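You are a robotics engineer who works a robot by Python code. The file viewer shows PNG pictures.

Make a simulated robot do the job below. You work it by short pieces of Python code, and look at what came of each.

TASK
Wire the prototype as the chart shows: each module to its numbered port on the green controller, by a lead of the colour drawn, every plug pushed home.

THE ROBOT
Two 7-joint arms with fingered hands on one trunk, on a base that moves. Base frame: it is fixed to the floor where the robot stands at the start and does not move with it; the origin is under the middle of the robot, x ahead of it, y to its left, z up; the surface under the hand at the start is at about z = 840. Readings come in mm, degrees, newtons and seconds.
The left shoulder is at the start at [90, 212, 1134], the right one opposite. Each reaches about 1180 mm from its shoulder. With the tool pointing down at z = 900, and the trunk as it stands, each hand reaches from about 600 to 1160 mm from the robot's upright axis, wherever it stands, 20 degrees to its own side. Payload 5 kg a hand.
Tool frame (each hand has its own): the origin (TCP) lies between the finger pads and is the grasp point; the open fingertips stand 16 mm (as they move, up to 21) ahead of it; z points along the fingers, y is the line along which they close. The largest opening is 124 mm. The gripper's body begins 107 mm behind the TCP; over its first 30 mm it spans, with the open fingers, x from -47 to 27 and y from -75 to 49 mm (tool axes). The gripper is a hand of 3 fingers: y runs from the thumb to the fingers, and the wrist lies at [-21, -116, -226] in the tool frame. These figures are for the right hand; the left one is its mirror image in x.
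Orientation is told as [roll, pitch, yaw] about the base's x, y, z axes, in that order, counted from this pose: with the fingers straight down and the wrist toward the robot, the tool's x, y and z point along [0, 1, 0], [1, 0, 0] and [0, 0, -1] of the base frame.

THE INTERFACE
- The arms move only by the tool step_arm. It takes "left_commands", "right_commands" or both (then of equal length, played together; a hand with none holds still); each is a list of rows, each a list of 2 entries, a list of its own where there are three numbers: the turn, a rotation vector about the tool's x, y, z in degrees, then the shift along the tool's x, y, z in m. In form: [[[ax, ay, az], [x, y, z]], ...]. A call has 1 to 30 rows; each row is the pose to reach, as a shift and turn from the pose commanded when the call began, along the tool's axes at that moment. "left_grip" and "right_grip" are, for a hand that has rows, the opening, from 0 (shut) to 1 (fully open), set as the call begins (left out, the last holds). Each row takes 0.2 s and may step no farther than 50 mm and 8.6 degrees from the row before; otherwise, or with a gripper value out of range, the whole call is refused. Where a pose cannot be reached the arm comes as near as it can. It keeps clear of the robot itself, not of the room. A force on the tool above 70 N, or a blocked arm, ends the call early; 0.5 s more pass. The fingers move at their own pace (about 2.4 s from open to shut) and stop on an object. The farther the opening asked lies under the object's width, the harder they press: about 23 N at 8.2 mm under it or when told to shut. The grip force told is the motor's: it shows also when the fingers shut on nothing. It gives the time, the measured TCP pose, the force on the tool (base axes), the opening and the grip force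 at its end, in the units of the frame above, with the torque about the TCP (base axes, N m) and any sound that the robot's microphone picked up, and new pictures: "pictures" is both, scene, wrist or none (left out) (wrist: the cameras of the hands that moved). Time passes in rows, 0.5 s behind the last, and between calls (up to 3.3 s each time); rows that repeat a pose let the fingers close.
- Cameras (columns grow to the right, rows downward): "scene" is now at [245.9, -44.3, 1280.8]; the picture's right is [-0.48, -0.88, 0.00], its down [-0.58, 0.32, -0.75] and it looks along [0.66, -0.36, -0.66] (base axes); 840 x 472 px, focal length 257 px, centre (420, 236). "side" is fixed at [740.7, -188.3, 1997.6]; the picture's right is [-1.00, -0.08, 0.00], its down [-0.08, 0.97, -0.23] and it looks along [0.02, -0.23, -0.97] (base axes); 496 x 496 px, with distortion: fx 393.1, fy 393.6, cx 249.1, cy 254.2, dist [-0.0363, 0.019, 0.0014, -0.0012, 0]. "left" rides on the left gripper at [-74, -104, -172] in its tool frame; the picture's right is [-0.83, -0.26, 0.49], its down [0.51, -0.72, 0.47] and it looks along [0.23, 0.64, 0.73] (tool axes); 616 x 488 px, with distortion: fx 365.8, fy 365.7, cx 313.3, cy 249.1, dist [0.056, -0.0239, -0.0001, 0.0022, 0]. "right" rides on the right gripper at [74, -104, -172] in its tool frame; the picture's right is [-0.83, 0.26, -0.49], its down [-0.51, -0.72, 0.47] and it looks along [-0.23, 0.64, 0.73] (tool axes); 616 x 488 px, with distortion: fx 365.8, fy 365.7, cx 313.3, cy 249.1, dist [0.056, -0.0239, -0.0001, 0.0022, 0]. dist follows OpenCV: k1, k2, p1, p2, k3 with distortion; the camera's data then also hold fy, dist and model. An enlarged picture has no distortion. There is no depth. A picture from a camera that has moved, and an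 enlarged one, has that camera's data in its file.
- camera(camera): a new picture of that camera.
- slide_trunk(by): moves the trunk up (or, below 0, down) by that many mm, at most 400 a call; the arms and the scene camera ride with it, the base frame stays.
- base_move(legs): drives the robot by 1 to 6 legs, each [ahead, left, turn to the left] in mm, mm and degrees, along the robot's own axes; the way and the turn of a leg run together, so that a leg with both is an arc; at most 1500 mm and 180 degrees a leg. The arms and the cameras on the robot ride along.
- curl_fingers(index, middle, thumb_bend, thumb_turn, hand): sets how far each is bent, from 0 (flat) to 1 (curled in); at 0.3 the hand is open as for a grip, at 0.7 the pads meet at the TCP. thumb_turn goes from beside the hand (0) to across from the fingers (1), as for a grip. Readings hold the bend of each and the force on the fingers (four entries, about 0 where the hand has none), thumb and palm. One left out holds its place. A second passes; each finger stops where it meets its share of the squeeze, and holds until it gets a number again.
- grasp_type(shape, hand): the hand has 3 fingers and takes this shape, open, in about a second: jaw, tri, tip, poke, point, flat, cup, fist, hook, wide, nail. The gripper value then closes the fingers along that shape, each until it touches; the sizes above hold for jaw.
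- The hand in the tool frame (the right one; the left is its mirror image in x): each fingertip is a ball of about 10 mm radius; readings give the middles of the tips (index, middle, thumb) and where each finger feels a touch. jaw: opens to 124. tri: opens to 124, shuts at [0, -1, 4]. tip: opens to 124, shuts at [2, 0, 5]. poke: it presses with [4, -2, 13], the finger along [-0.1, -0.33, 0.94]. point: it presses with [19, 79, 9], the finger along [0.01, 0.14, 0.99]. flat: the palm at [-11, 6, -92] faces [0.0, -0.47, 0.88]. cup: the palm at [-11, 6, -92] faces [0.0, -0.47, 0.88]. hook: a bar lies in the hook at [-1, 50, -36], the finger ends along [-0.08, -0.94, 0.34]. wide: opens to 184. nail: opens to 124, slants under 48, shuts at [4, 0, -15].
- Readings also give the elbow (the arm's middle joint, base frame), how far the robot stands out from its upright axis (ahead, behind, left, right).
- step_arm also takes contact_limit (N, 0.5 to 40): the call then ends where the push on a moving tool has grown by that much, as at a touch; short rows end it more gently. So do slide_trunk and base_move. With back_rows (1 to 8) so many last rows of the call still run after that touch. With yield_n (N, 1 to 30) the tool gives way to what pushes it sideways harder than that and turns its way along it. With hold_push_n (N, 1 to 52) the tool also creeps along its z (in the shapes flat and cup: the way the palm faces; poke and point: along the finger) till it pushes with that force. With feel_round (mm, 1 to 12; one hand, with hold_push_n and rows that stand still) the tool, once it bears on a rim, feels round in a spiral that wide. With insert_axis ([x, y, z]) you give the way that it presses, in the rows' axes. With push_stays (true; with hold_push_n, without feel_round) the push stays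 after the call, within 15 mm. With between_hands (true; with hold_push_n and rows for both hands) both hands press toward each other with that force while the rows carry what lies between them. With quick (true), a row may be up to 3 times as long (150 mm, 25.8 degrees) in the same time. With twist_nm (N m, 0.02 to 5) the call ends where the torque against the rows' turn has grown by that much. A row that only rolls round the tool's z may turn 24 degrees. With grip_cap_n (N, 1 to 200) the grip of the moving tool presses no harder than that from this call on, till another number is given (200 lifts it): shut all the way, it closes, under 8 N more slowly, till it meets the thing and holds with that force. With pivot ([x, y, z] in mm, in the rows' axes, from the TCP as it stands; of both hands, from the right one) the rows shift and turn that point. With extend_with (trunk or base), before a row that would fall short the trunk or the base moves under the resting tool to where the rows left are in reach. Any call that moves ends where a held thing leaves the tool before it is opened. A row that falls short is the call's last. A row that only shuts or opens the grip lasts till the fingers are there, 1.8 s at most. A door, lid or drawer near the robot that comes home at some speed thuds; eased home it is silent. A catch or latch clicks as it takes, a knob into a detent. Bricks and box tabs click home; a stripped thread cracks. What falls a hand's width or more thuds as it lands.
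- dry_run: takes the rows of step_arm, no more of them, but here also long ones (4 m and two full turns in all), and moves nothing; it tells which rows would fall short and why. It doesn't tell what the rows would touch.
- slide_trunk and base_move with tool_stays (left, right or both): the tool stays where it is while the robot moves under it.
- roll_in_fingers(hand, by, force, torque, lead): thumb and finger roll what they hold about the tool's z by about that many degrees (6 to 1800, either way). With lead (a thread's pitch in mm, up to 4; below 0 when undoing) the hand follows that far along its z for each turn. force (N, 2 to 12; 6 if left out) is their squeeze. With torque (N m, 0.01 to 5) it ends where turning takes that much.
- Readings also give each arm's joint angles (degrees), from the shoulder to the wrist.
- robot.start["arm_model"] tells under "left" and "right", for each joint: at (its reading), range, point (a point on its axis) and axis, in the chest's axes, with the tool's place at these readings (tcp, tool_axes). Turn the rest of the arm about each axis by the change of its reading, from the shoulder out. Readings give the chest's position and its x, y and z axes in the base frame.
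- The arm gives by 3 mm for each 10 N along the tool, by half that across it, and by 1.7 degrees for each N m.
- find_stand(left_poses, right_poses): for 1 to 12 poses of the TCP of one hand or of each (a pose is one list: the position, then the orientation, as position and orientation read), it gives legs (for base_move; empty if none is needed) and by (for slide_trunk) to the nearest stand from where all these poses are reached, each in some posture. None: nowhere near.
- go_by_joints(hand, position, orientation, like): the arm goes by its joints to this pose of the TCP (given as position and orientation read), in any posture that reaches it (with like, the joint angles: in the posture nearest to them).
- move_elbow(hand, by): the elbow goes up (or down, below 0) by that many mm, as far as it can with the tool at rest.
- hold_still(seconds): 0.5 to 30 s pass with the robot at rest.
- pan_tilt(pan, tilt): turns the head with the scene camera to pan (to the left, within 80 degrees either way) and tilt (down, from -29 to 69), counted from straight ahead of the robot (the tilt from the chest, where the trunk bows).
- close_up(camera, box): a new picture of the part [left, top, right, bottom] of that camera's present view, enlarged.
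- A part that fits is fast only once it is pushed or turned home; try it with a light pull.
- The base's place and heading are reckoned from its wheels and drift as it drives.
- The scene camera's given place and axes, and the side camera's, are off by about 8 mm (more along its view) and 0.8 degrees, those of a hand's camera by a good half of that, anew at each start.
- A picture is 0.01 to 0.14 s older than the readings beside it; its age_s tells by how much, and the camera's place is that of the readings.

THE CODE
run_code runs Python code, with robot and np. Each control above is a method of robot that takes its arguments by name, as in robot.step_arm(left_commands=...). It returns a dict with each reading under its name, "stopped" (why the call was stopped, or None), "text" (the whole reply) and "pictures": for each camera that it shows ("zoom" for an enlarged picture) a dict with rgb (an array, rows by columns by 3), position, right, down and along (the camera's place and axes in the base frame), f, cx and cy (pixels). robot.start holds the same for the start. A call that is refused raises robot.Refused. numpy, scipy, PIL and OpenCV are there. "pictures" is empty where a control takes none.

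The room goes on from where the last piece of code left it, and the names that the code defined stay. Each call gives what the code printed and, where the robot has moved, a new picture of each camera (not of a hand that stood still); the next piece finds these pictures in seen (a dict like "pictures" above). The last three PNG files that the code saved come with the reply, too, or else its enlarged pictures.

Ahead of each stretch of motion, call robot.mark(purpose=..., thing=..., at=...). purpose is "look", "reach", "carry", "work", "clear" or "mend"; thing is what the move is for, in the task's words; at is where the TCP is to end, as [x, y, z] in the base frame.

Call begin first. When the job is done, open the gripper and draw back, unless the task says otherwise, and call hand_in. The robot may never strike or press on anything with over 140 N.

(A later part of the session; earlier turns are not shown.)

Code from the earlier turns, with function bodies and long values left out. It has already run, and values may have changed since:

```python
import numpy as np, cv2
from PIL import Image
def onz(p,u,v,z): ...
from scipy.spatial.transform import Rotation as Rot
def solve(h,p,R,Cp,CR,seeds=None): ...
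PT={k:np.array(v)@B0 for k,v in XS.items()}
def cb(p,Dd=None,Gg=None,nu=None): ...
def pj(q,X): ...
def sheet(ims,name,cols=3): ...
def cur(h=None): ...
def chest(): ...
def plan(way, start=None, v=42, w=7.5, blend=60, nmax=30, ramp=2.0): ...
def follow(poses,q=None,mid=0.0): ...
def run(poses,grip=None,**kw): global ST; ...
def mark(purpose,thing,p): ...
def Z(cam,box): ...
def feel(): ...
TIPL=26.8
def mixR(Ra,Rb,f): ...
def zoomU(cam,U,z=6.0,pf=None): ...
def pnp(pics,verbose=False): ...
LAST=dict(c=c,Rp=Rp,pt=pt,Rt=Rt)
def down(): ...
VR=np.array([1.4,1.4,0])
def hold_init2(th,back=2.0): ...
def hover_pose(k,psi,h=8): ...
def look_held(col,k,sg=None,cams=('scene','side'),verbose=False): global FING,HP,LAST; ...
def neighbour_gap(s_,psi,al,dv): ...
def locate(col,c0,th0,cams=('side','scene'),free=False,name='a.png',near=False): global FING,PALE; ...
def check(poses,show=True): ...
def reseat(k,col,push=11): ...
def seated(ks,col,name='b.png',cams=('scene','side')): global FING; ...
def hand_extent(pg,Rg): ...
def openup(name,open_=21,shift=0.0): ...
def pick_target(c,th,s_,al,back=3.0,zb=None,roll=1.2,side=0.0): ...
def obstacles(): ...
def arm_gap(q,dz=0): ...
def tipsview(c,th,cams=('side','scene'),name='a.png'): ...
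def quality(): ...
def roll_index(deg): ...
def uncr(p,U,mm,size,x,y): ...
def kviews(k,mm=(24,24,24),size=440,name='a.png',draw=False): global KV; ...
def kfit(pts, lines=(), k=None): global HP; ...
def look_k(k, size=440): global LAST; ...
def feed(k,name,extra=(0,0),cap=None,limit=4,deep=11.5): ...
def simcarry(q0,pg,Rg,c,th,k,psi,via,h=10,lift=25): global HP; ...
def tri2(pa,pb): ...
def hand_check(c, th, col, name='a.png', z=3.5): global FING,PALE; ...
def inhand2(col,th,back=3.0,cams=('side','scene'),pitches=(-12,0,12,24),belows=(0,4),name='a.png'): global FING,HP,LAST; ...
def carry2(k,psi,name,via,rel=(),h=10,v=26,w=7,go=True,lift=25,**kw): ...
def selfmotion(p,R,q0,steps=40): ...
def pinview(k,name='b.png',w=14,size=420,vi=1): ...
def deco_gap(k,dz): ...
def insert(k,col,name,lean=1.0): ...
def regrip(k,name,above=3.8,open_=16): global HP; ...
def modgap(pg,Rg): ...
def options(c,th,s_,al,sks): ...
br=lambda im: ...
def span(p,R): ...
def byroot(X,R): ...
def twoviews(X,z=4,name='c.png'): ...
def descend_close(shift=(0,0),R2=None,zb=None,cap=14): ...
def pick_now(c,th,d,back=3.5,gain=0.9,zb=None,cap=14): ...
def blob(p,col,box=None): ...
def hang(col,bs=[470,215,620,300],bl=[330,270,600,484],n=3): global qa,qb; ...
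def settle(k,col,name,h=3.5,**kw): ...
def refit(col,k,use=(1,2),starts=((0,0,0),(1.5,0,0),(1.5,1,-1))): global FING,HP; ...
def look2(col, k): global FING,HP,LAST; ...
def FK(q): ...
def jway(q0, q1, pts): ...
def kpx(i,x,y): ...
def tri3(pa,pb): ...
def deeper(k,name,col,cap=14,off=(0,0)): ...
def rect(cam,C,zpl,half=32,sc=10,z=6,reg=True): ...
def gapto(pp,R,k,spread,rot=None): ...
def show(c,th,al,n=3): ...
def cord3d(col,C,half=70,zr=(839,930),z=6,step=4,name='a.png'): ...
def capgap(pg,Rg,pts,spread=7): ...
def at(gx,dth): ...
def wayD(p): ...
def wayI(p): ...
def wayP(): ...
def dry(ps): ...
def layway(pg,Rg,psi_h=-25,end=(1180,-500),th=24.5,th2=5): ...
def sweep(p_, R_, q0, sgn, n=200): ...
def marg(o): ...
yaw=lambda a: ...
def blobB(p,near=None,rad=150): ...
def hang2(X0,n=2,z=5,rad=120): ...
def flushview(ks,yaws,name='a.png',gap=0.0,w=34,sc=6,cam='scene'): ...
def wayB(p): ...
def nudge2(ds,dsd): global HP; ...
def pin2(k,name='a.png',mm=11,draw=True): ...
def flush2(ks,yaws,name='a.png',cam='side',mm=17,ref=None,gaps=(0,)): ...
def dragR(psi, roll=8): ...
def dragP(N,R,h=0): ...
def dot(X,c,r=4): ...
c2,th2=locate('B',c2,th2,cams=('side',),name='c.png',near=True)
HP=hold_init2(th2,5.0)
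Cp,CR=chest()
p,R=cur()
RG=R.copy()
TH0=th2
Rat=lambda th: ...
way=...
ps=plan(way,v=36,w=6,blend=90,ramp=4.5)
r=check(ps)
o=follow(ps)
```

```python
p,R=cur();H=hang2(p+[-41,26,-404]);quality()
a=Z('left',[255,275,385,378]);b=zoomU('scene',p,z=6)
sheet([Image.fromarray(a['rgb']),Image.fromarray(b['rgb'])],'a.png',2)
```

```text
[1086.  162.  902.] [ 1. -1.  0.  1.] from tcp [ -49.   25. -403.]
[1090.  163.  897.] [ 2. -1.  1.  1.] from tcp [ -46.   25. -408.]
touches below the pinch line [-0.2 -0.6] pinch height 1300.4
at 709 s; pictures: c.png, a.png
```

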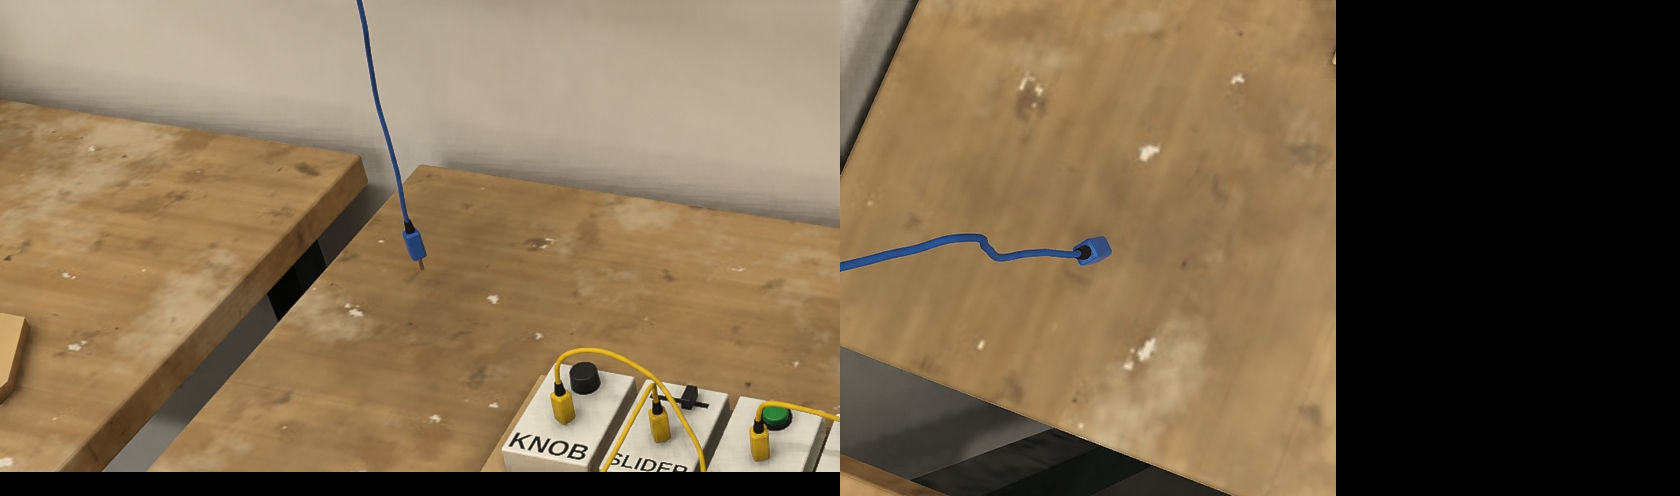

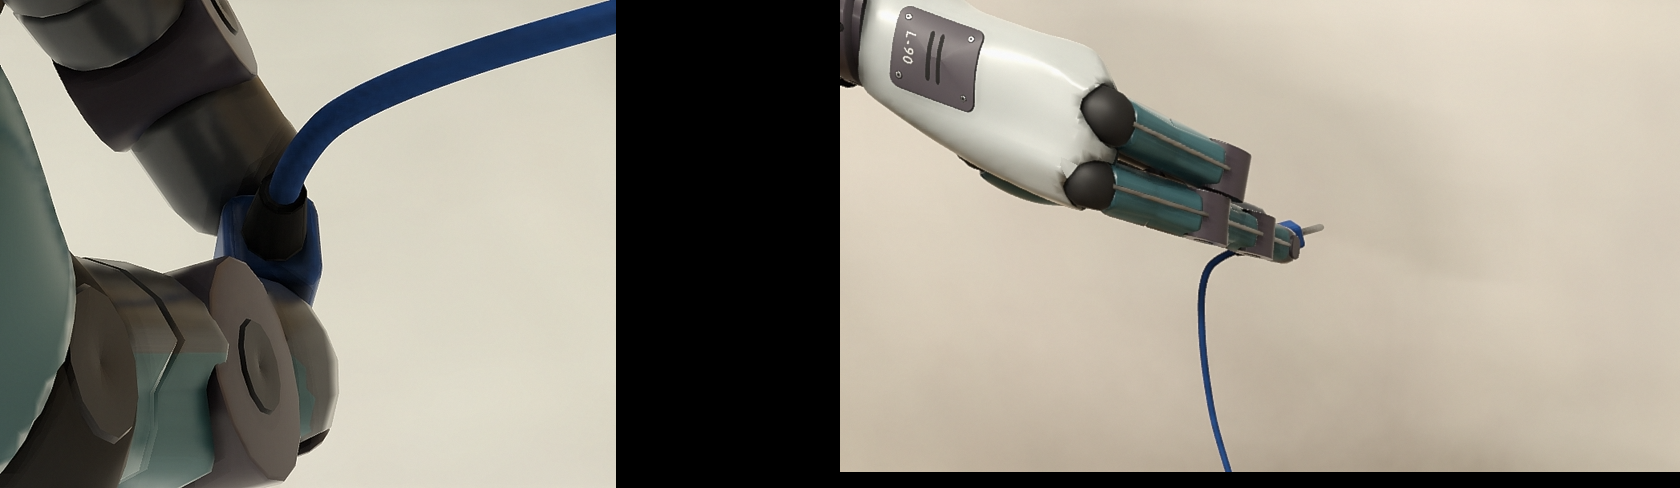

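```python
way=[(np.array([1185,-60,1307.]),Rat(-36)),(np.array([1200,-300,1304.]),Rat(-48)),(np.array([1203,-525,1270.]),Rat(-48))]
ps=plan(way,v=32,w=6,blend=90,ramp=6.2);r=check(ps)
if 'every row is in reach' in r['text'] and len(ps)<=30:
    mark('carry','blue plug for port 6',PT[6]+[0,0,25]);run(ps);feel()
p,R=cur();H=hang2(p+[-30,20,-404],n=1)
```

```text
28 rows; model ok True margin 22 arm clr(chart,table,wall) [312. 315.  54.] hand clr [457. 432.  55.] end q [ 85.  41. -52.  62. -60.  67.  58.] elbow [ 820.  -78. 1280.]
dry: every row is in reach
t 715.6 stop:  | tcp [1204.4 -524.8 1268. ] F [0.5 0.6 0.4] w 6.4 gf 6.9 | q [86, 42, -54, 63, -59, 65, 58] elbow [ 818.  -74. 1286.]
tips [[-2.8, 11.0, 4.4], [12.0, -3.5, -71.7], [0.0, -15.8, 3.7]] z [np.float64(1264.1), np.float64(1264.9)] forces [5.8, 0.1, 0.0, 0.0, 5.8, 0.0] touch [[-2.0, 4.5, 5.0], None, [-0.2, -8.4, 3.6]]
[1174. -499.  870.] [-2.  1.  0. -2.] from tcp [ -30.   26. -398.]
at 716 s; pictures: scene, left, side, c.png
```

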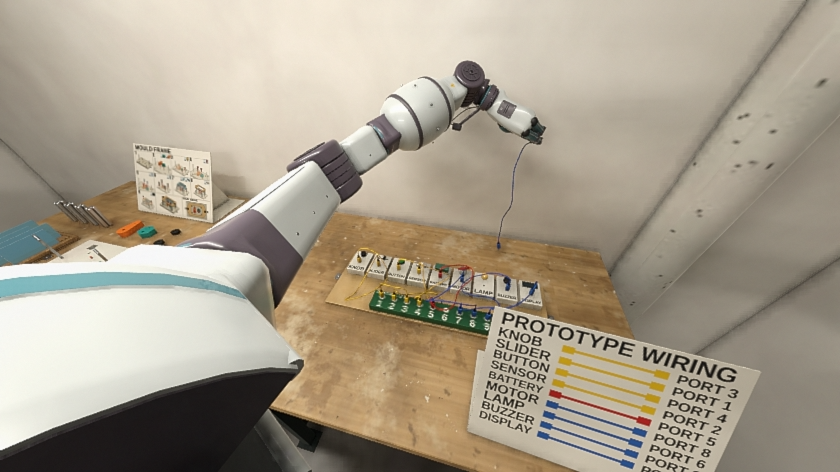

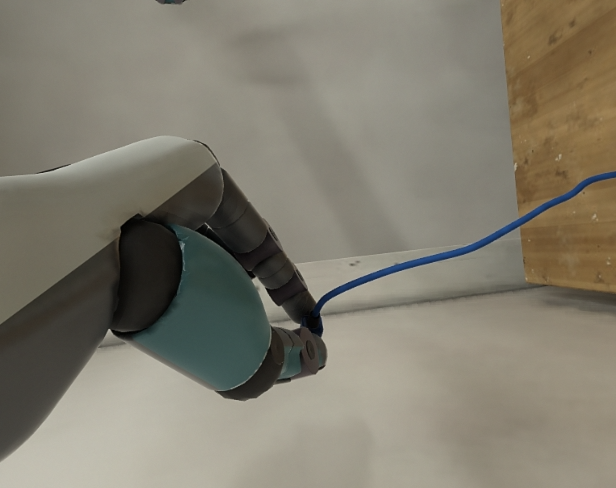

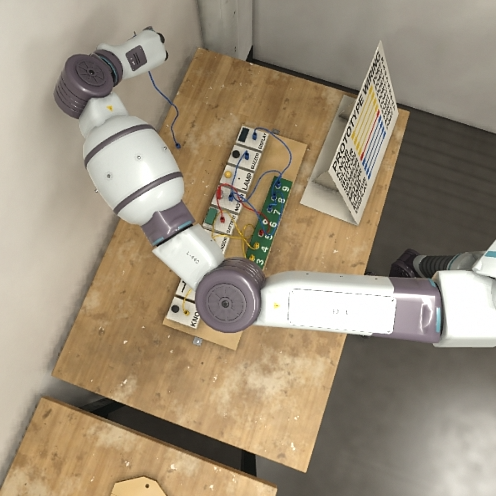

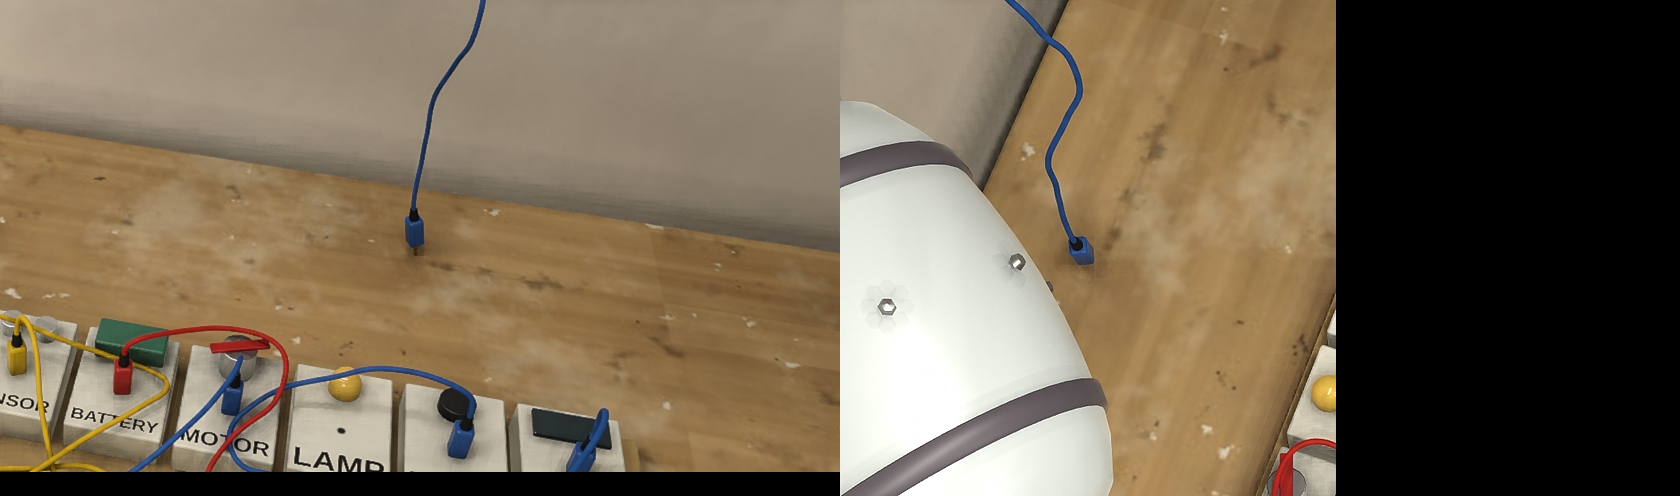

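```python
C=PT[6]+[0,0,30]
a=zoomU('scene',C,z=6);b=zoomU('side',C,z=6)
sheet([Image.fromarray(a['rgb']).resize((1260,708),Image.LANCZOS),Image.fromarray(b['rgb']).resize((708,708),Image.LANCZOS)],'c.png',2)
PB=cord3d('B',C,half=90,zr=(860,1010));PR=cord3d('R',C,half=90,zr=(850,960))
np.set_printoptions(linewidth=200)
print('blue',(PB-PT[6]).round(0).astype(int).tolist());print('red',(PR-PT[6]).round(0).astype(int).tolist())
```

```text
blue [[44, -76, 127], [45, -72, 124], [47, -69, 120], [48, -65, 117], [-9, -88, 107], [48, -62, 113], [5, -87, 89], [6, -83, 87], [7, -79, 85], [61, -86, 16], [51, -52, 101], [6, -74, 85], [62, -82, 15], [52, -49, 97], [5, -68, 86], [62, -77, 14], [53, -46, 92], [48, -32, 128], [-2, -86, 42], [-3, -80, 57], [-6, -61, 101], [-7, -84, 49], [-8, -78, 63], [-11, -60, 107], [8, -87, 28], [4, -62, 88], [-13, -81, 56], [-13, -78, 63], [-13, -76, 69], [-16, -57, 114], [64, -72, 11], [55, -44, 85], [51, -31, 118], [0, -82, 37], [0, -80, 44], [-1, -77, 51], [-4, -57, 99], [-17, -82, 50], [-17, -78, 60], [-18, -72, 73], [-20, -53, 121], [6, -82, 29], [5, -76, 42], [2, -56, 92], [65, -67, 10], [57, -41, 78], [55, -35, 96], [53, -30, 108], [-4, -84, 27], [-4, -78, 41], [-5, -72, 56], [-8, -52, 105], [-21, -81, 47], [-22, -74, 64], [-22, -68, 78], [-25, -49, 126], [5, -84, 10], [4, -77, 29], [3, -71, 43], [0, -51, 95], [67, -63, 9], [59, -39, 72], [57, -32, 89], [55, -28, 101], [-4, -81, 20], [-6, -74, 39], [-7, -67, 56], [-10, -47, 107], [-24, -77, 46], [-25, -69, 66], [-26, -62, 82], [-28, -42, 132], [89, -32, 52], [87, -28, 65], [68, -58, 8], [61, -37, 65], [59, -31, 80], [-27, -76, 38], [-28, -64, 66], [-29, -57, 85], [84, -36, 35], [82, -31, 49], [80, -26, 64], [69, -53, 6], [63, -35, 57], [61, -30, 70], [59, -24, 85], [86, -53, -15], [79, -35, 35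], [77, -29, 50], [75, -23, 66], [-29, -60, 66], [-30, -51, 87], [72, -49, 4], [66, -33, 47], [64, -27, 64], [62, -22, 78], [-3, -76, 0], [-5, -63, 33], [-7, -55, 55], [80, -46, -5], [75, -33, 32], [70, -21, 66], [-31, -55, 66], [-32, -46, 88], [-9, -58, 35], [-10, -49, 59], [90, -20, 42], [90, -43, -15], [87, -36, 4], [86, -32, 15], [81, -20, 51], [84, -41, -5], [82, -36, 10], [75, -19, 56], [72, -36, 19], [66, -19, 66], [-32, -50, 67], [-33, -41, 90], [61, -17, 65], [-12, -53, 39], [-14, -44, 64], [56, -15, 66], [-33, -43, 72], [-34, -40, 78], [-34, -39, 83], [-34, -35, 91], [-1, -50, 22], [-3, -41, 48], [-8, -10, 130], [-6, -49, 30], [-8, -39, 55], [-15, -46, 43], [-16, -39, 63], [-16, -38, 66], [52, -12, 66], [4, -47, 16], [3, -40, 36], [3, -38, 41], [-3, -9, 121], [-34, -40, 65], [-35, -35, 79], [-35, -30, 93], [-2, -44, 26], [-3, -41, 34], [-3, -39, 39], [-3, -35, 49], [-8, -8, 125], [48, -10, 66], [5, -43, 12], [3, -33, 39], [-2, -6, 115], [44, -8, 67], [-35, -39, 57], [-36, -25, 93], [-4, -41, 21], [-5, -35, 36], [-6, -29, 52], [-11, -4, 122], [39, -5, 66], [-36, -36, 51], [-37, -20, 95], [44, -31, -16], [35, -2, 66], [-38, -14, 96], [38, -25, -10], [31, 1, 65], [-39, -9, 97], [34, -19, -4], [28, 4, 64], [-40, -4, 97], [30, -13, 2], [24, 6, 62], [-40, 1, 97], [-41, 12, 128], [25, -8, 8], [21, 9, 61], [21, -2, 13], [17, 12, 59], [-40, 6, 97], [-41, 15, 124], [18, 3, 18], [14, 16, 58], [-40, 10, 96], [-41, 18, 119], [14, 8, 22], [11, 19, 57], [-40, 15, 95], [-40, 22, 114], [10, 13, 27], [8, 22, 56], [-40, 20, 95], [-41, 25, 110], [7, 18, 31], [5, 26, 55], [-40, 24, 94], [-40, 28, 105], [3, 23, 35], [1, 29, 54], [-39, 28, 91], [-39, 31, 101], [-1, 29, 39], [-2, 33, 53], [-38, 32, 89], [-38, 35, 96], [-4, 34, 42], [-5, 37, 52], [-37, 37, 89], [-7, 38, 45], [-8, 40, 52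], [-37, 41, 85], [-11, 44, 50], [-36, 45, 83], [-14, 48, 52], [-35, 49, 79], [-18, 52, 55], [-33, 52, 75], [-23, 55, 59], [-31, 55, 70]]
red [[90, -33, 6], [86, -31, 4], [82, -29, 2], [77, -27, 1], [73, -25, -1], [68, -24, -2], [63, -24, -3], [58, -23, -3], [53, -23, -4], [48, -23, -2], [43, -22, -2], [33, -20, 3], [28, -21, -1], [23, -20, 3], [17, -18, 4], [13, -16, 5], [8, -13, 6], [4, -10, 8], [0, -7, 9], [-4, -2, 11], [-8, 2, 13], [-12, 7, 16], [-15, 12, 20], [-18, 17, 24], [-19, 23, 28], [-21, 33, 58], [6, 26, -10], [4, 36, 24], [-19, 30, 32], [-20, 35, 48], [-21, 43, 75], [6, 31, -8], [5, 37, 13], [3, 46, 42], [-19, 35, 33], [-19, 38, 41], [-20, 42, 54], [-20, 46, 69], [-14, 39, 31], [-15, 44, 45], [-16, 48, 61], [-6, 38, 15], [-7, 40, 22], [-8, 44, 36], [-9, 48, 52]]
at 716 s; pictures: none, as the robot has not moved
```

View c.png

```text
The path c.png is not an absolute path, it should start with `/`. Maybe you meant /c.png?
```

```python
sheet([Image.fromarray(a['rgb']).crop((220,60,640,420)).resize((980,840),Image.LANCZOS),Image.fromarray(b['rgb']).resize((840,840),Image.LANCZOS)],'d.png',2)
```

```text
at 716 s; pictures: d.png
```

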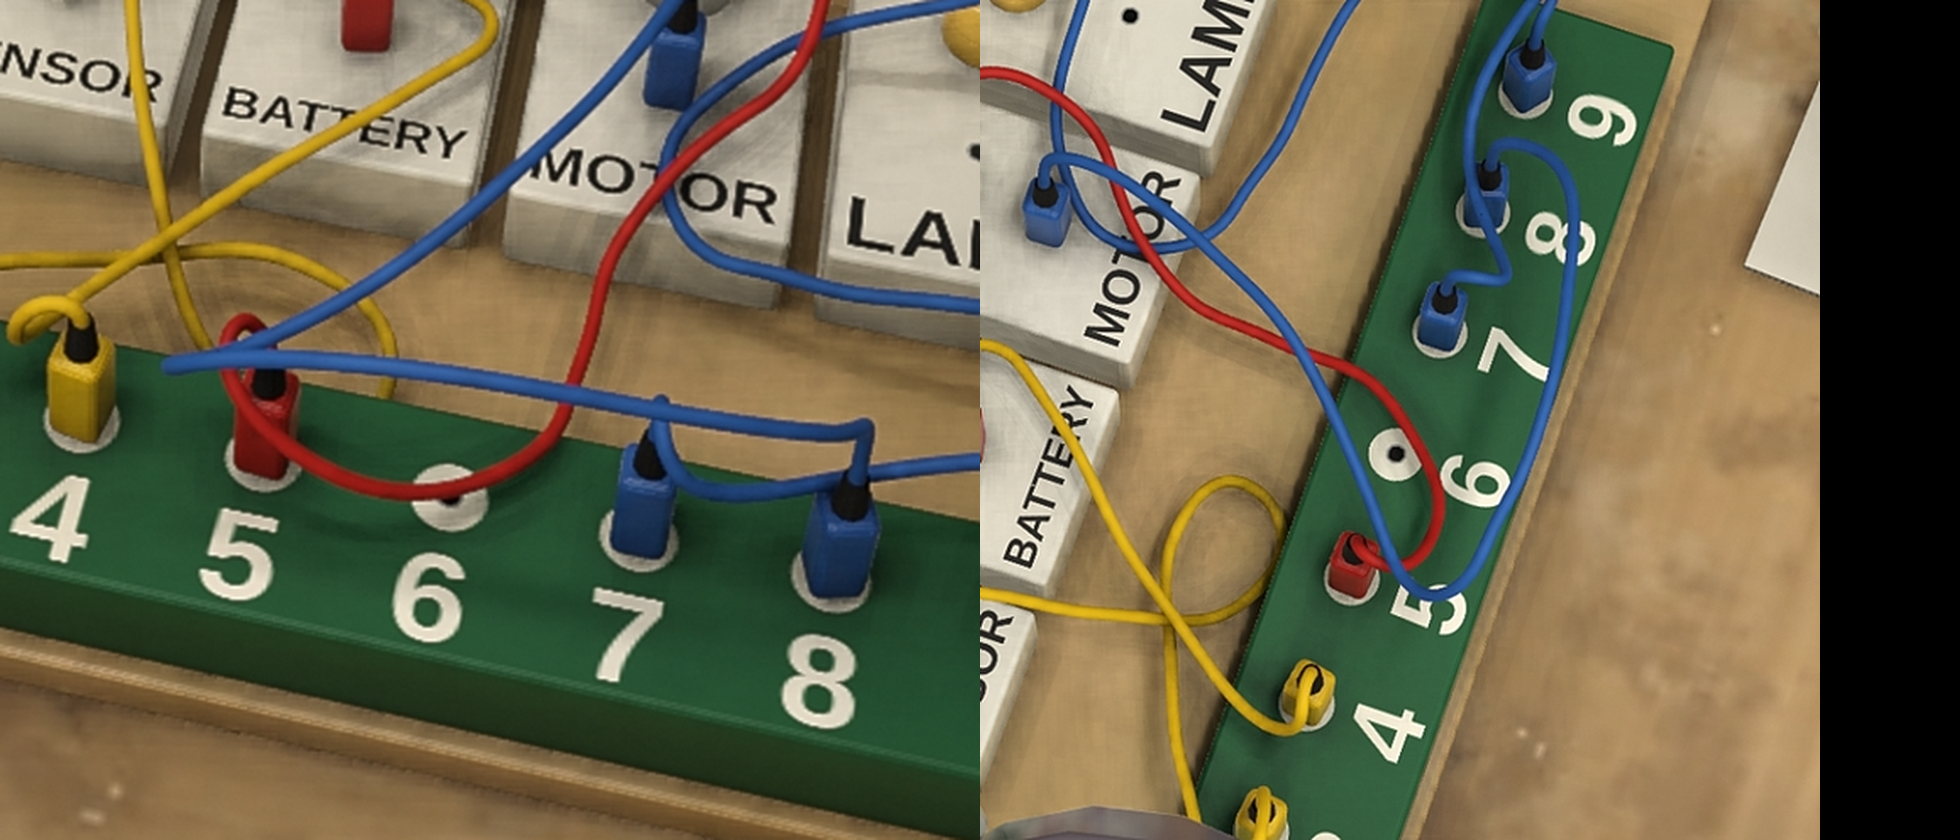

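```python
for psi in(-80,-88,-95,-102):print(psi,round(neighbour_gap(1,psi,57,40),1),round(neighbour_gap(1,psi,57,-40),1))
p,R=cur();pi,Ri=hover_pose(6,-92,76);pi=pi+[2,0,0]
way=[(np.array(a,float),mixR(R,Ri,f)) for a,f in(((1150,-455,1190),.28),((1055,-400,1115),.68),((930,-365,1050),.97))]+[(pi,Ri)]
ps=plan(way,v=24,w=6,blend=50,ramp=3.5);r=check(ps);print('arm gap',min(arm_gap(a[4])[0] for a in follow(ps)),pi)
if 'every row is in reach' in r['text']:
    mark('carry','blue plug for port 6',hover_pose(6,-92,3)[0]);run(ps);feel()
twoviews([1050,-440,880],z=3,name='c.png')
```

```text
-80 -1.6 8.0
-88 1.3 5.4
-95 4.3 3.5
-102 7.5 1.7
26 rows; model ok True margin 22 arm clr(chart,table,wall) [292. 220.  56.] hand clr [185. 101.  57.] end q [ 74.  67. -79. 101. -58.  63. 150.] elbow [ 716.  114. 1270.]
dry: every row is in reach
arm gap 198 [ 844.81 -351.79  987.87]
t 721.1 stop:  | tcp [ 842.  -350.1  988.2] F [-0.5  1.   0.7] w 6.8 gf 6.0 | q [73, 68, -78, 101, -58, 64, 150] elbow [ 715.  117. 1275.]
tips [[-2.8, 11.0, 4.4], [12.0, -3.5, -71.7], [0.2, -16.0, 3.1]] z [np.float64(985.4), np.float64(986.4)] forces [5.9, 0.0, 0.1, 0.1, 5.8, 0.0] touch [[-1.7, 4.8, 4.5], None, [-0.1, -7.1, 3.5]]
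at 721 s; pictures: scene, left, side, c.png
```

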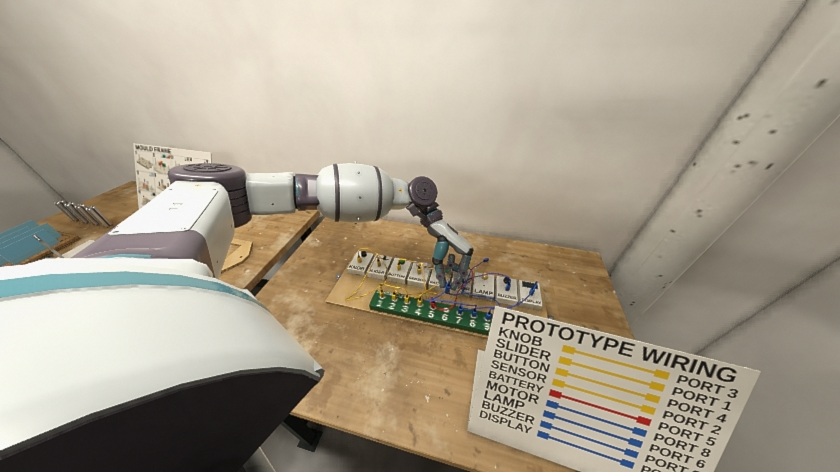

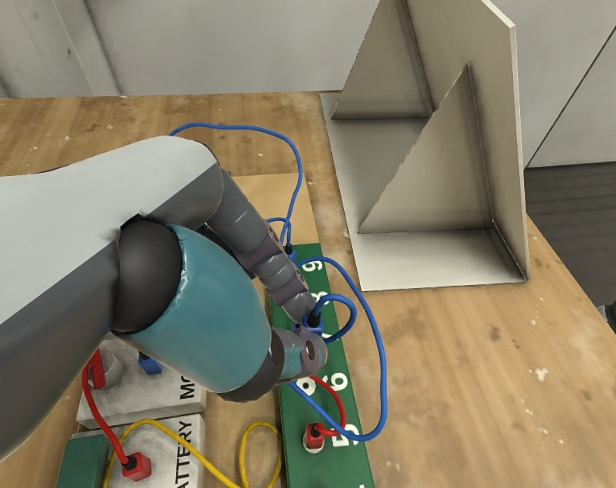

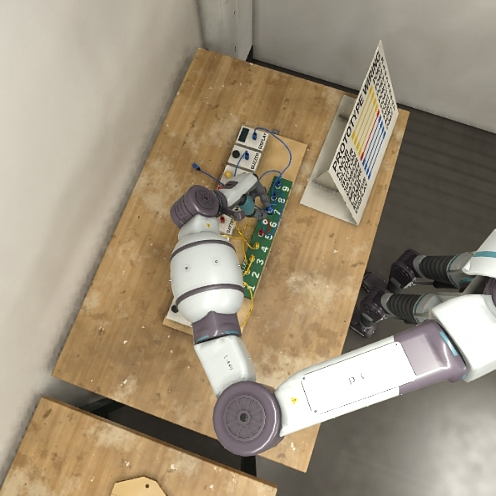

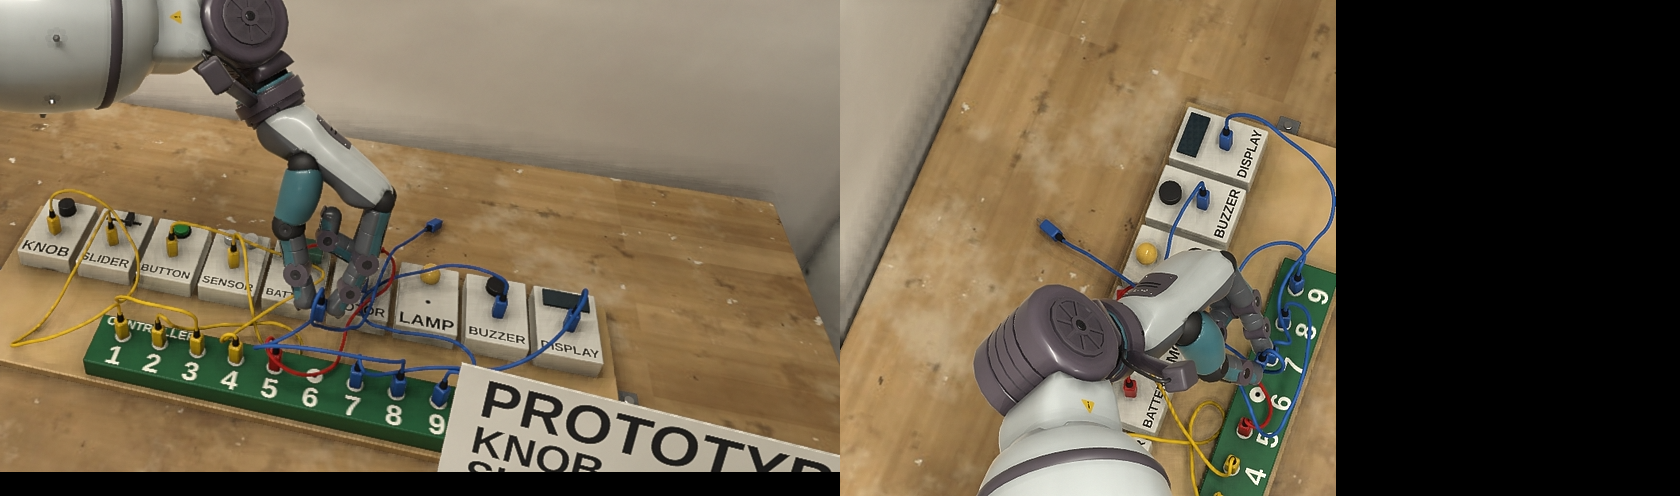

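```python
p,R=cur();cc=p+VR+R@HP[0]
a=zoomU('scene',cc,z=6);b=zoomU('side',cc,z=6);h=Z('left',[235,245,405,380])
sheet([Image.fromarray(a['rgb']).crop((260,90,600,390)).resize((907,800),Image.LANCZOS),Image.fromarray(b['rgb']).crop((120,120,376,376)).resize((800,800),Image.LANCZOS)],'d.png',2)
Image.fromarray(np.clip((h['rgb']/255.)**0.7*280,0,255).astype(np.uint8)).save('a.png')
cf,thf=locate('B',np.array([1118,-470,845.]),-20,cams=('side','scene'),name='b.png')
```

```text
plug at [1104.6 -456.7  846.5] th -48.0 change [-13.4  13.3   1.5 -28.   -0.5   0.3]
at 721 s; pictures: d.png, a.png, b.png
```

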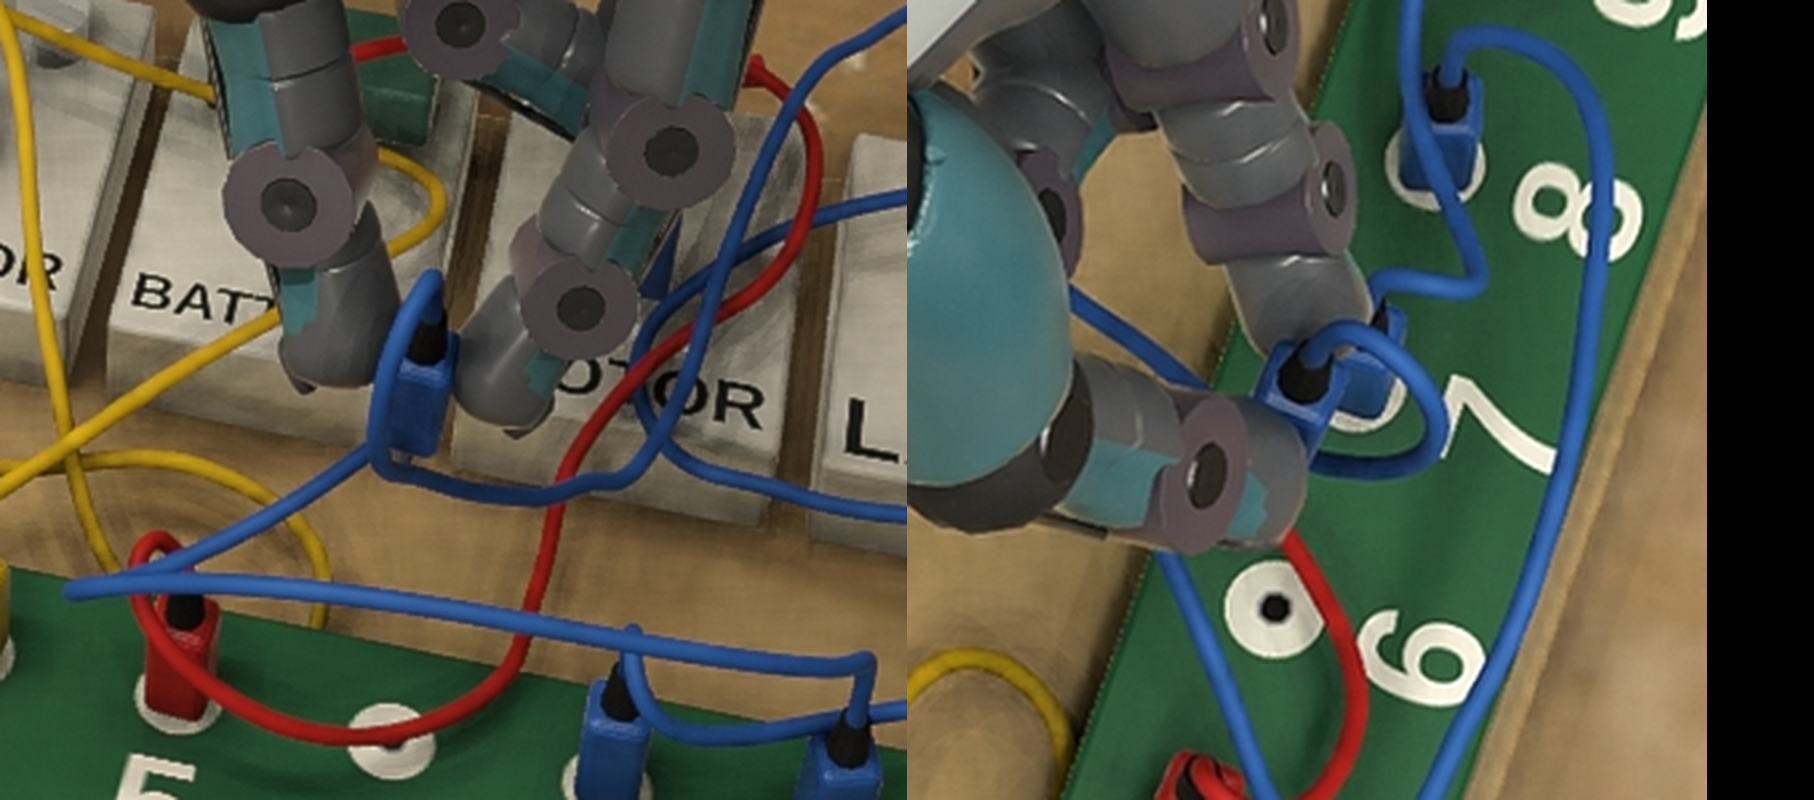

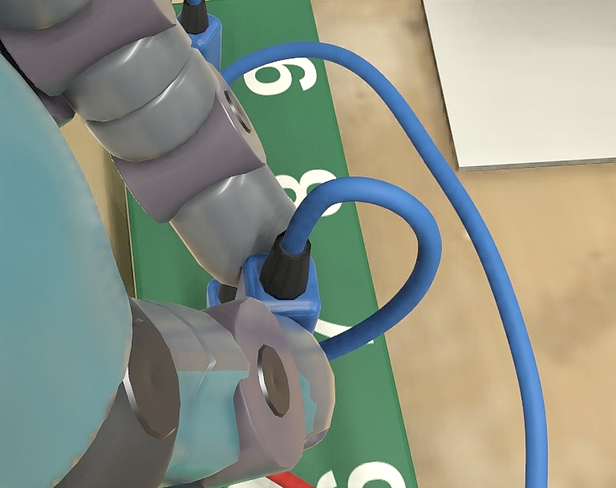

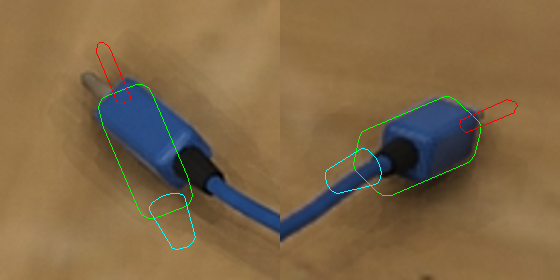

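```python
tip=look_held('B',6)
c=LAST['c'];print(c,LAST['Rp'][:,0])
qa,qb=cb(a,nu=pnp([a])),cb(b,nu=pnp([b]))
fa=lambda x,y:(260+x*340/907,90+y*300/800);fb=lambda x,y:(120+(x-907)*256/800,120+y*256/800)
from scipy.interpolate import interp1d
A_=np.array([fa(*t) for t in[(430,275),(415,295),(395,340),(380,400),(378,445),(390,470),(430,482),(490,493),(540,495),(590,487),(630,475),(670,420),(700,340),(730,240),(770,140),(820,60),(900,15)]])
A_=interp1d(np.arange(len(A_)),A_,axis=0)(np.linspace(0,len(A_)-1,400))
for t in[(1350,335),(1400,360),(1440,420),(1420,455),(1380,466),(1340,465),(1315,460)]:
    x,y=fb(*t);zs=np.arange(920,1030,0.5);P=np.array([onz(qb,x,y,h_) for h_ in zs]);M=pj(qa,P)[0];dd=np.linalg.norm(M[:,None]-A_[None],axis=2).min(1)
    pk=[i for i in range(1,len(zs)-1) if dd[i]<=dd[i-1] and dd[i]<=dd[i+1] and dd[i]<2.5]
    print(t,[(P[i]-c).round(0).tolist() for i in pk])
```

```text
fit change [ 0.7 -2.1 -0.7  3.3  4.5 -4.2] | tip-socket [ 1.9   5.13 77.18] | tilt u,v deg [4.8 3.8] | rel pinch [6.2 2.1 4.2] | vis-read [1.1 1.  1.4]
[ 835.9  -348.06  980.69] [ 0.08  0.07 -0.99]
(1350, 335) [[-2.0, -21.0, -22.0], [-6.0, -1.0, 34.0]]
(1400, 360) [[-11.0, -16.0, -11.0], [-14.0, 1.0, 36.0]]
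(1440, 420) [[-20.0, -5.0, 0.0], [-21.0, 3.0, 24.0]]
(1420, 455) [[-19.0, 1.0, 0.0], [-19.0, 2.0, 4.0], [-19.0, 3.0, 7.0]]
(1380, 466) [[-14.0, 4.0, -1.0]]
(1340, 465) [[-7.0, 1.0, -15.0], [-8.0, 4.0, -6.0]]
(1315, 460) [[-3.0, -0.0, -21.0], [-4.0, 5.0, -6.0]]
at 721 s; pictures: a.png
```

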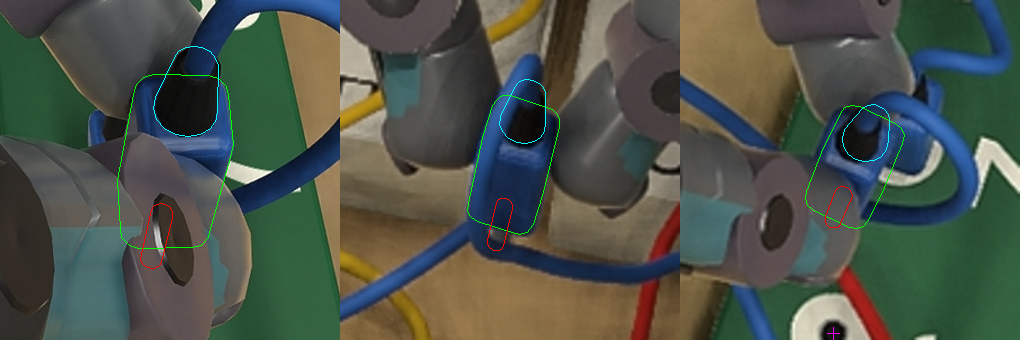

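```python
p,R=cur();c,Rp=LAST['c'],LAST['Rp'];tip=c+TIPL*Rp[:,0]
dR=Rot.from_rotvec(0.5*np.cross(Rp[:,0],[0,0,-1.])).as_matrix();dR=yaw(-3)@dR
tgt=PT[6]+[6,5,19];pe=p+(tgt+dR@(LAST['pt']-tip)-LAST['pt'])
ps=plan([(pe,dR@R)],v=5,w=3,ramp=2);print(len(ps),dry(ps))
mark('carry','blue plug for port 6',pe-[0,0,16]);run(ps,contact_limit=4);feel()
def views6(k,dz=20):
    cc=PT[k]+[0,0,dz];a=zoomU('scene',cc,z=6);b=zoomU('side',cc,z=6)
    x,y=pj(cb(a),cc)[0][0];X,Y=pj(cb(b),cc)[0][0]
    sheet([Image.fromarray(a['rgb']).crop((int(x-130),int(y-130),int(x+130),int(y+130))).resize((800,800),Image.LANCZOS),Image.fromarray(b['rgb']).crop((int(X-115),int(Y-115),int(X+115),int(Y+115))).resize((800,800),Image.LANCZOS)],'d.png',2)
tip=look_held('B',6);views6(6,30)
```

```text
14 every row is in reach
t 724.4 stop:  | tcp [ 849.3 -347.3  930.9] F [0.3 0.7 0.8] w 6.8 gf 6.2 | q [70, 64, -81, 94, -54, 65, 141] elbow [ 725.   93. 1242.]
tips [[-2.8, 11.0, 4.4], [12.0, -3.5, -71.7], [0.2, -16.0, 3.1]] z [np.float64(928.6), np.float64(928.8)] forces [5.8, 0.0, 0.0, 0.1, 5.7, 0.0] touch [[-1.9, 4.3, 5.3], None, [-0.7, -6.8, 4.6]]
fit change [-0.  -0.3 -0.3 -3.7  1.3 -0.9] | tip-socket [ 9.49  6.53 19.91] | tilt u,v deg [3.8 2.6] | rel pinch [6.  1.7 4.1] | vis-read [ 1.8 -0.2  1.2]
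at 725 s; pictures: scene, left, side, a.png, d.png
```

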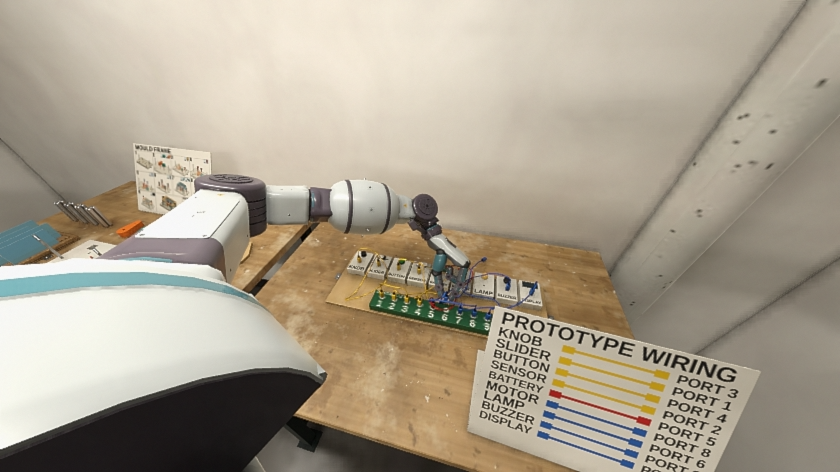

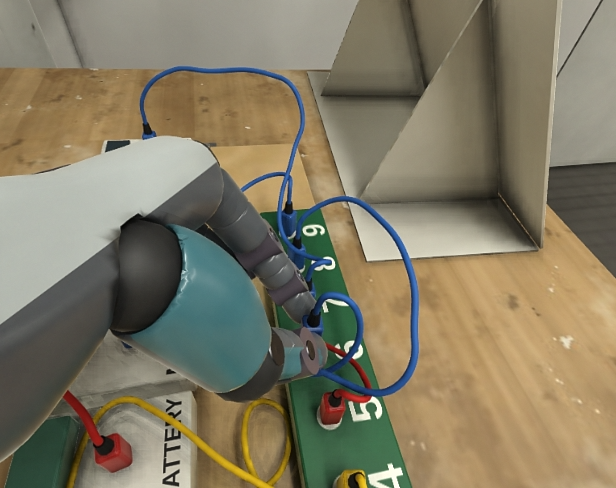

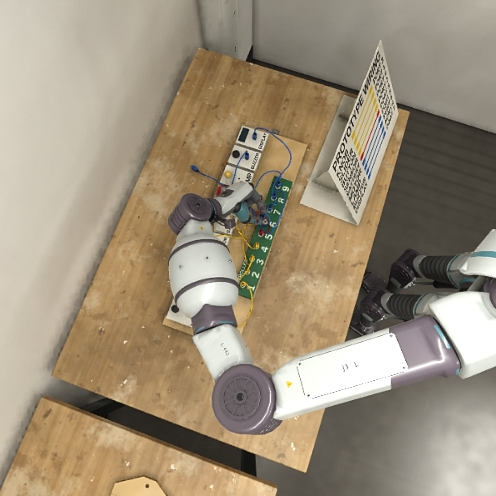

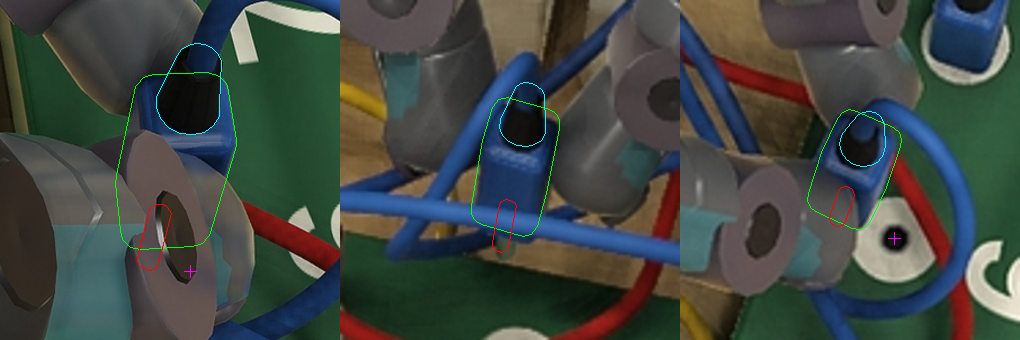

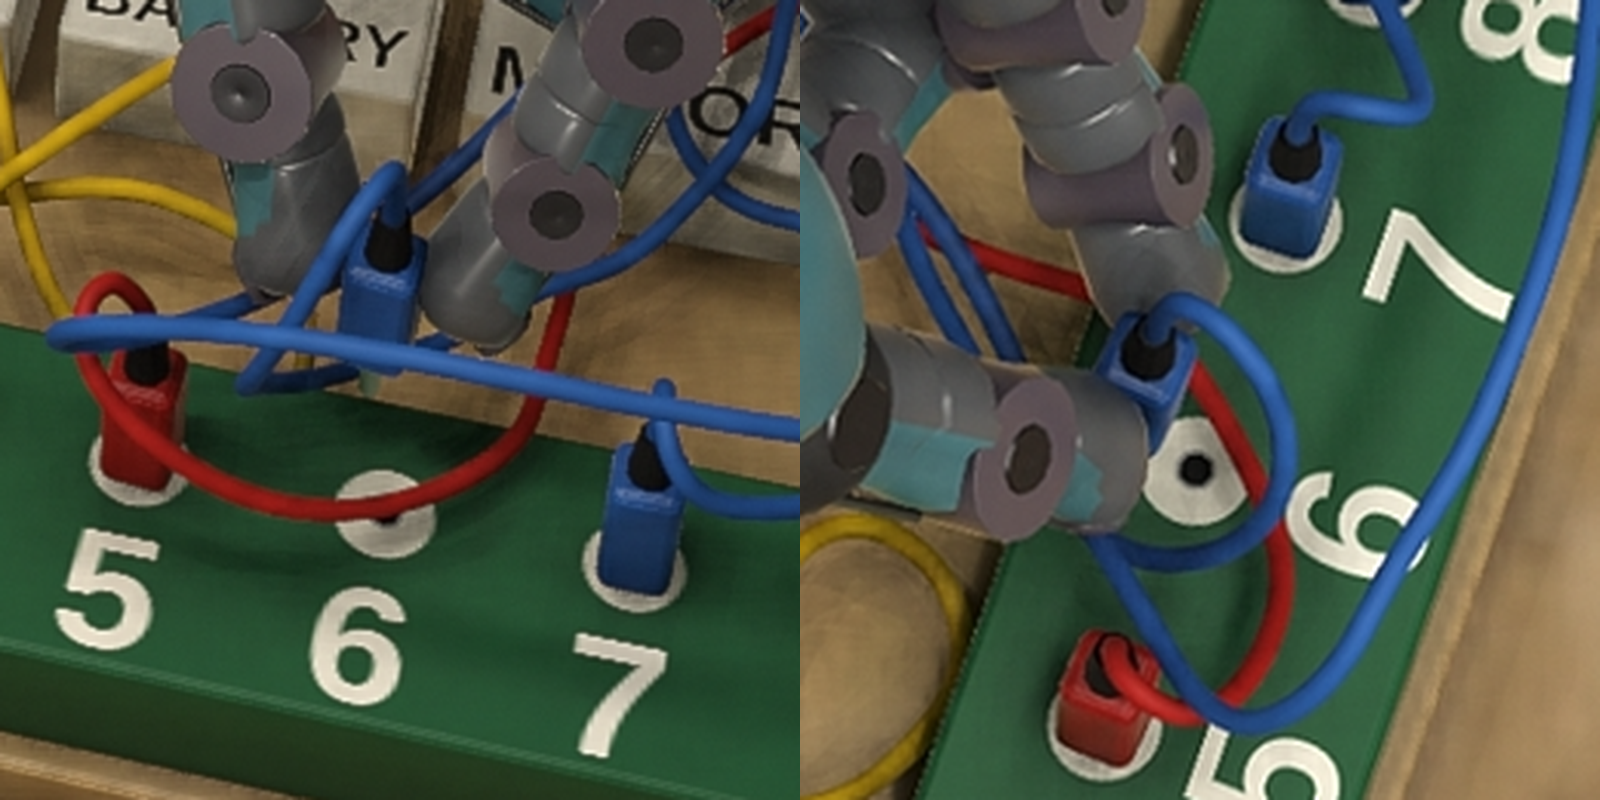

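```python
cc=PT[6]+[0,0,30];a=zoomU('scene',cc,z=6);b=zoomU('side',cc,z=6);qa,qb=cb(a,nu=pnp([a])),cb(b,nu=pnp([b]))
x,y=pj(cb(a),cc)[0][0];X,Y=pj(cb(b),cc)[0][0]
fa=lambda s,t:(int(x-130)+s*260/800-0.35,int(y-130)+t*260/800-0.35);fb=lambda s,t:(int(X-115)+(s-800)*230/800-0.35,int(Y-115)+t*230/800-0.35)
def match(SA,SB,zr=(870,990)):
    A_=np.array([fa(*t) for t in SA]);A_=interp1d(np.arange(len(A_)),A_,axis=0)(np.linspace(0,len(A_)-1,500))
    for t in SB:
        s,w=fb(*t);zs=np.arange(*zr,0.5);P=np.array([onz(qb,s,w,h_) for h_ in zs]);M=pj(qa,P)[0];dd=np.linalg.norm(M[:,None]-A_[None],axis=2).min(1)
        pk=[i for i in range(1,len(zs)-1) if dd[i]<=dd[i-1] and dd[i]<=dd[i+1] and dd[i]<2.5]
        print(t,[(P[i]-PT[6]).round(0).tolist() for i in pk])
own=[(395,170),(360,200),(310,280),(270,345),(243,388),(300,382),(355,373),(440,343),(540,293),(600,268),(670,235),(730,175),(765,100),(775,0)]
match(own,[(1180,305),(1260,360),(1285,450),(1240,535),(1170,560),(1120,550),(1012,355),(975,270),(925,200),(965,340),(915,240)])
print('motor loop');mot=[(60,335),(160,320),(260,300),(410,200),(520,100)]
match(mot,[(1105,545),(1150,640),(1200,705),(1012,355),(975,270),(965,340),(915,240)])
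print('red');red=[(90,290),(90,360),(150,440),(240,495),(340,510),(440,495),(510,445),(545,380),(560,300)]
match(red,[(1275,610),(1275,540),(1250,470),(1220,415),(1195,365),(1085,285),(1000,260)])
print('pin tip',(LAST['c']+TIPL*LAST['Rp'][:,0]-PT[6]).round(1))
# the ray through the own cord where it passes behind the pin
for t in((300,382),(355,373),(440,343)):print(t,[(onz(qa,*fa(*t),877+h_)-PT[6]).round(0).tolist() for h_ in(10,15,20,25)])
```

```text
(1180, 305) [[7.0, -8.0, 42.0], [4.0, 5.0, 81.0]]
(1260, 360) [[-7.0, -1.0, 52.0], [-9.0, 10.0, 85.0]]
(1285, 450) [[-14.0, 10.0, 52.0], [-15.0, 16.0, 71.0]]
(1240, 535) [[-12.0, 21.0, 43.0], [-12.0, 22.0, 47.0]]
(1170, 560) [[-3.0, 23.0, 30.0], [-3.0, 24.0, 31.0]]
(1120, 550) [[5.0, 21.0, 20.0], [4.0, 23.0, 26.0]]
(1012, 355) [[30.0, -5.0, 8.0], [26.0, 9.0, 50.0]]
(975, 270) [[39.0, -15.0, 8.0]]
(925, 200) [[49.0, -24.0, 5.0]]
(965, 340) [[37.0, -7.0, 0.0], [33.0, 7.0, 44.0]]
(915, 240) [[49.0, -19.0, -0.0]]
motor loop
(1105, 545) [[6.0, 27.0, 39.0]]
(1150, 640) [[-5.0, 39.0, 44.0]]
(1200, 705) [[-15.0, 48.0, 52.0]]
(1012, 355) [[26.0, 6.0, 42.0]]
(975, 270) [[35.0, -2.0, 47.0]]
(965, 340) [[34.0, 4.0, 36.0]]
(915, 240) [[45.0, -5.0, 42.0]]
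red
(1275, 610) [[-19.0, 24.0, 26.0]]
(1275, 540) [[-15.0, 12.0, 20.0]]
(1250, 470) [[-8.0, 2.0, 13.0]]
(1220, 415) [[-1.0, -6.0, 8.0]]
(1195, 365) [[4.0, -12.0, 8.0]]
(1085, 285) [[24.0, -20.0, 3.0]]
(1000, 260) [[37.0, -21.0, -3.0]]
pin tip [ 9.5  6.5 19.9]
(300, 382) [[14.0, 17.0, 10.0], [10.0, 17.0, 15.0], [7.0, 16.0, 20.0], [3.0, 16.0, 25.0]]
(355, 373) [[18.0, 9.0, 10.0], [14.0, 8.0, 15.0], [11.0, 8.0, 20.0], [7.0, 8.0, 25.0]]
(440, 343) [[27.0, -4.0, 10.0], [23.0, -4.0, 15.0], [20.0, -4.0, 20.0], [16.0, -4.0, 25.0]]
at 725 s; pictures: 1700_zoom.png, 1701_zoom.png
```

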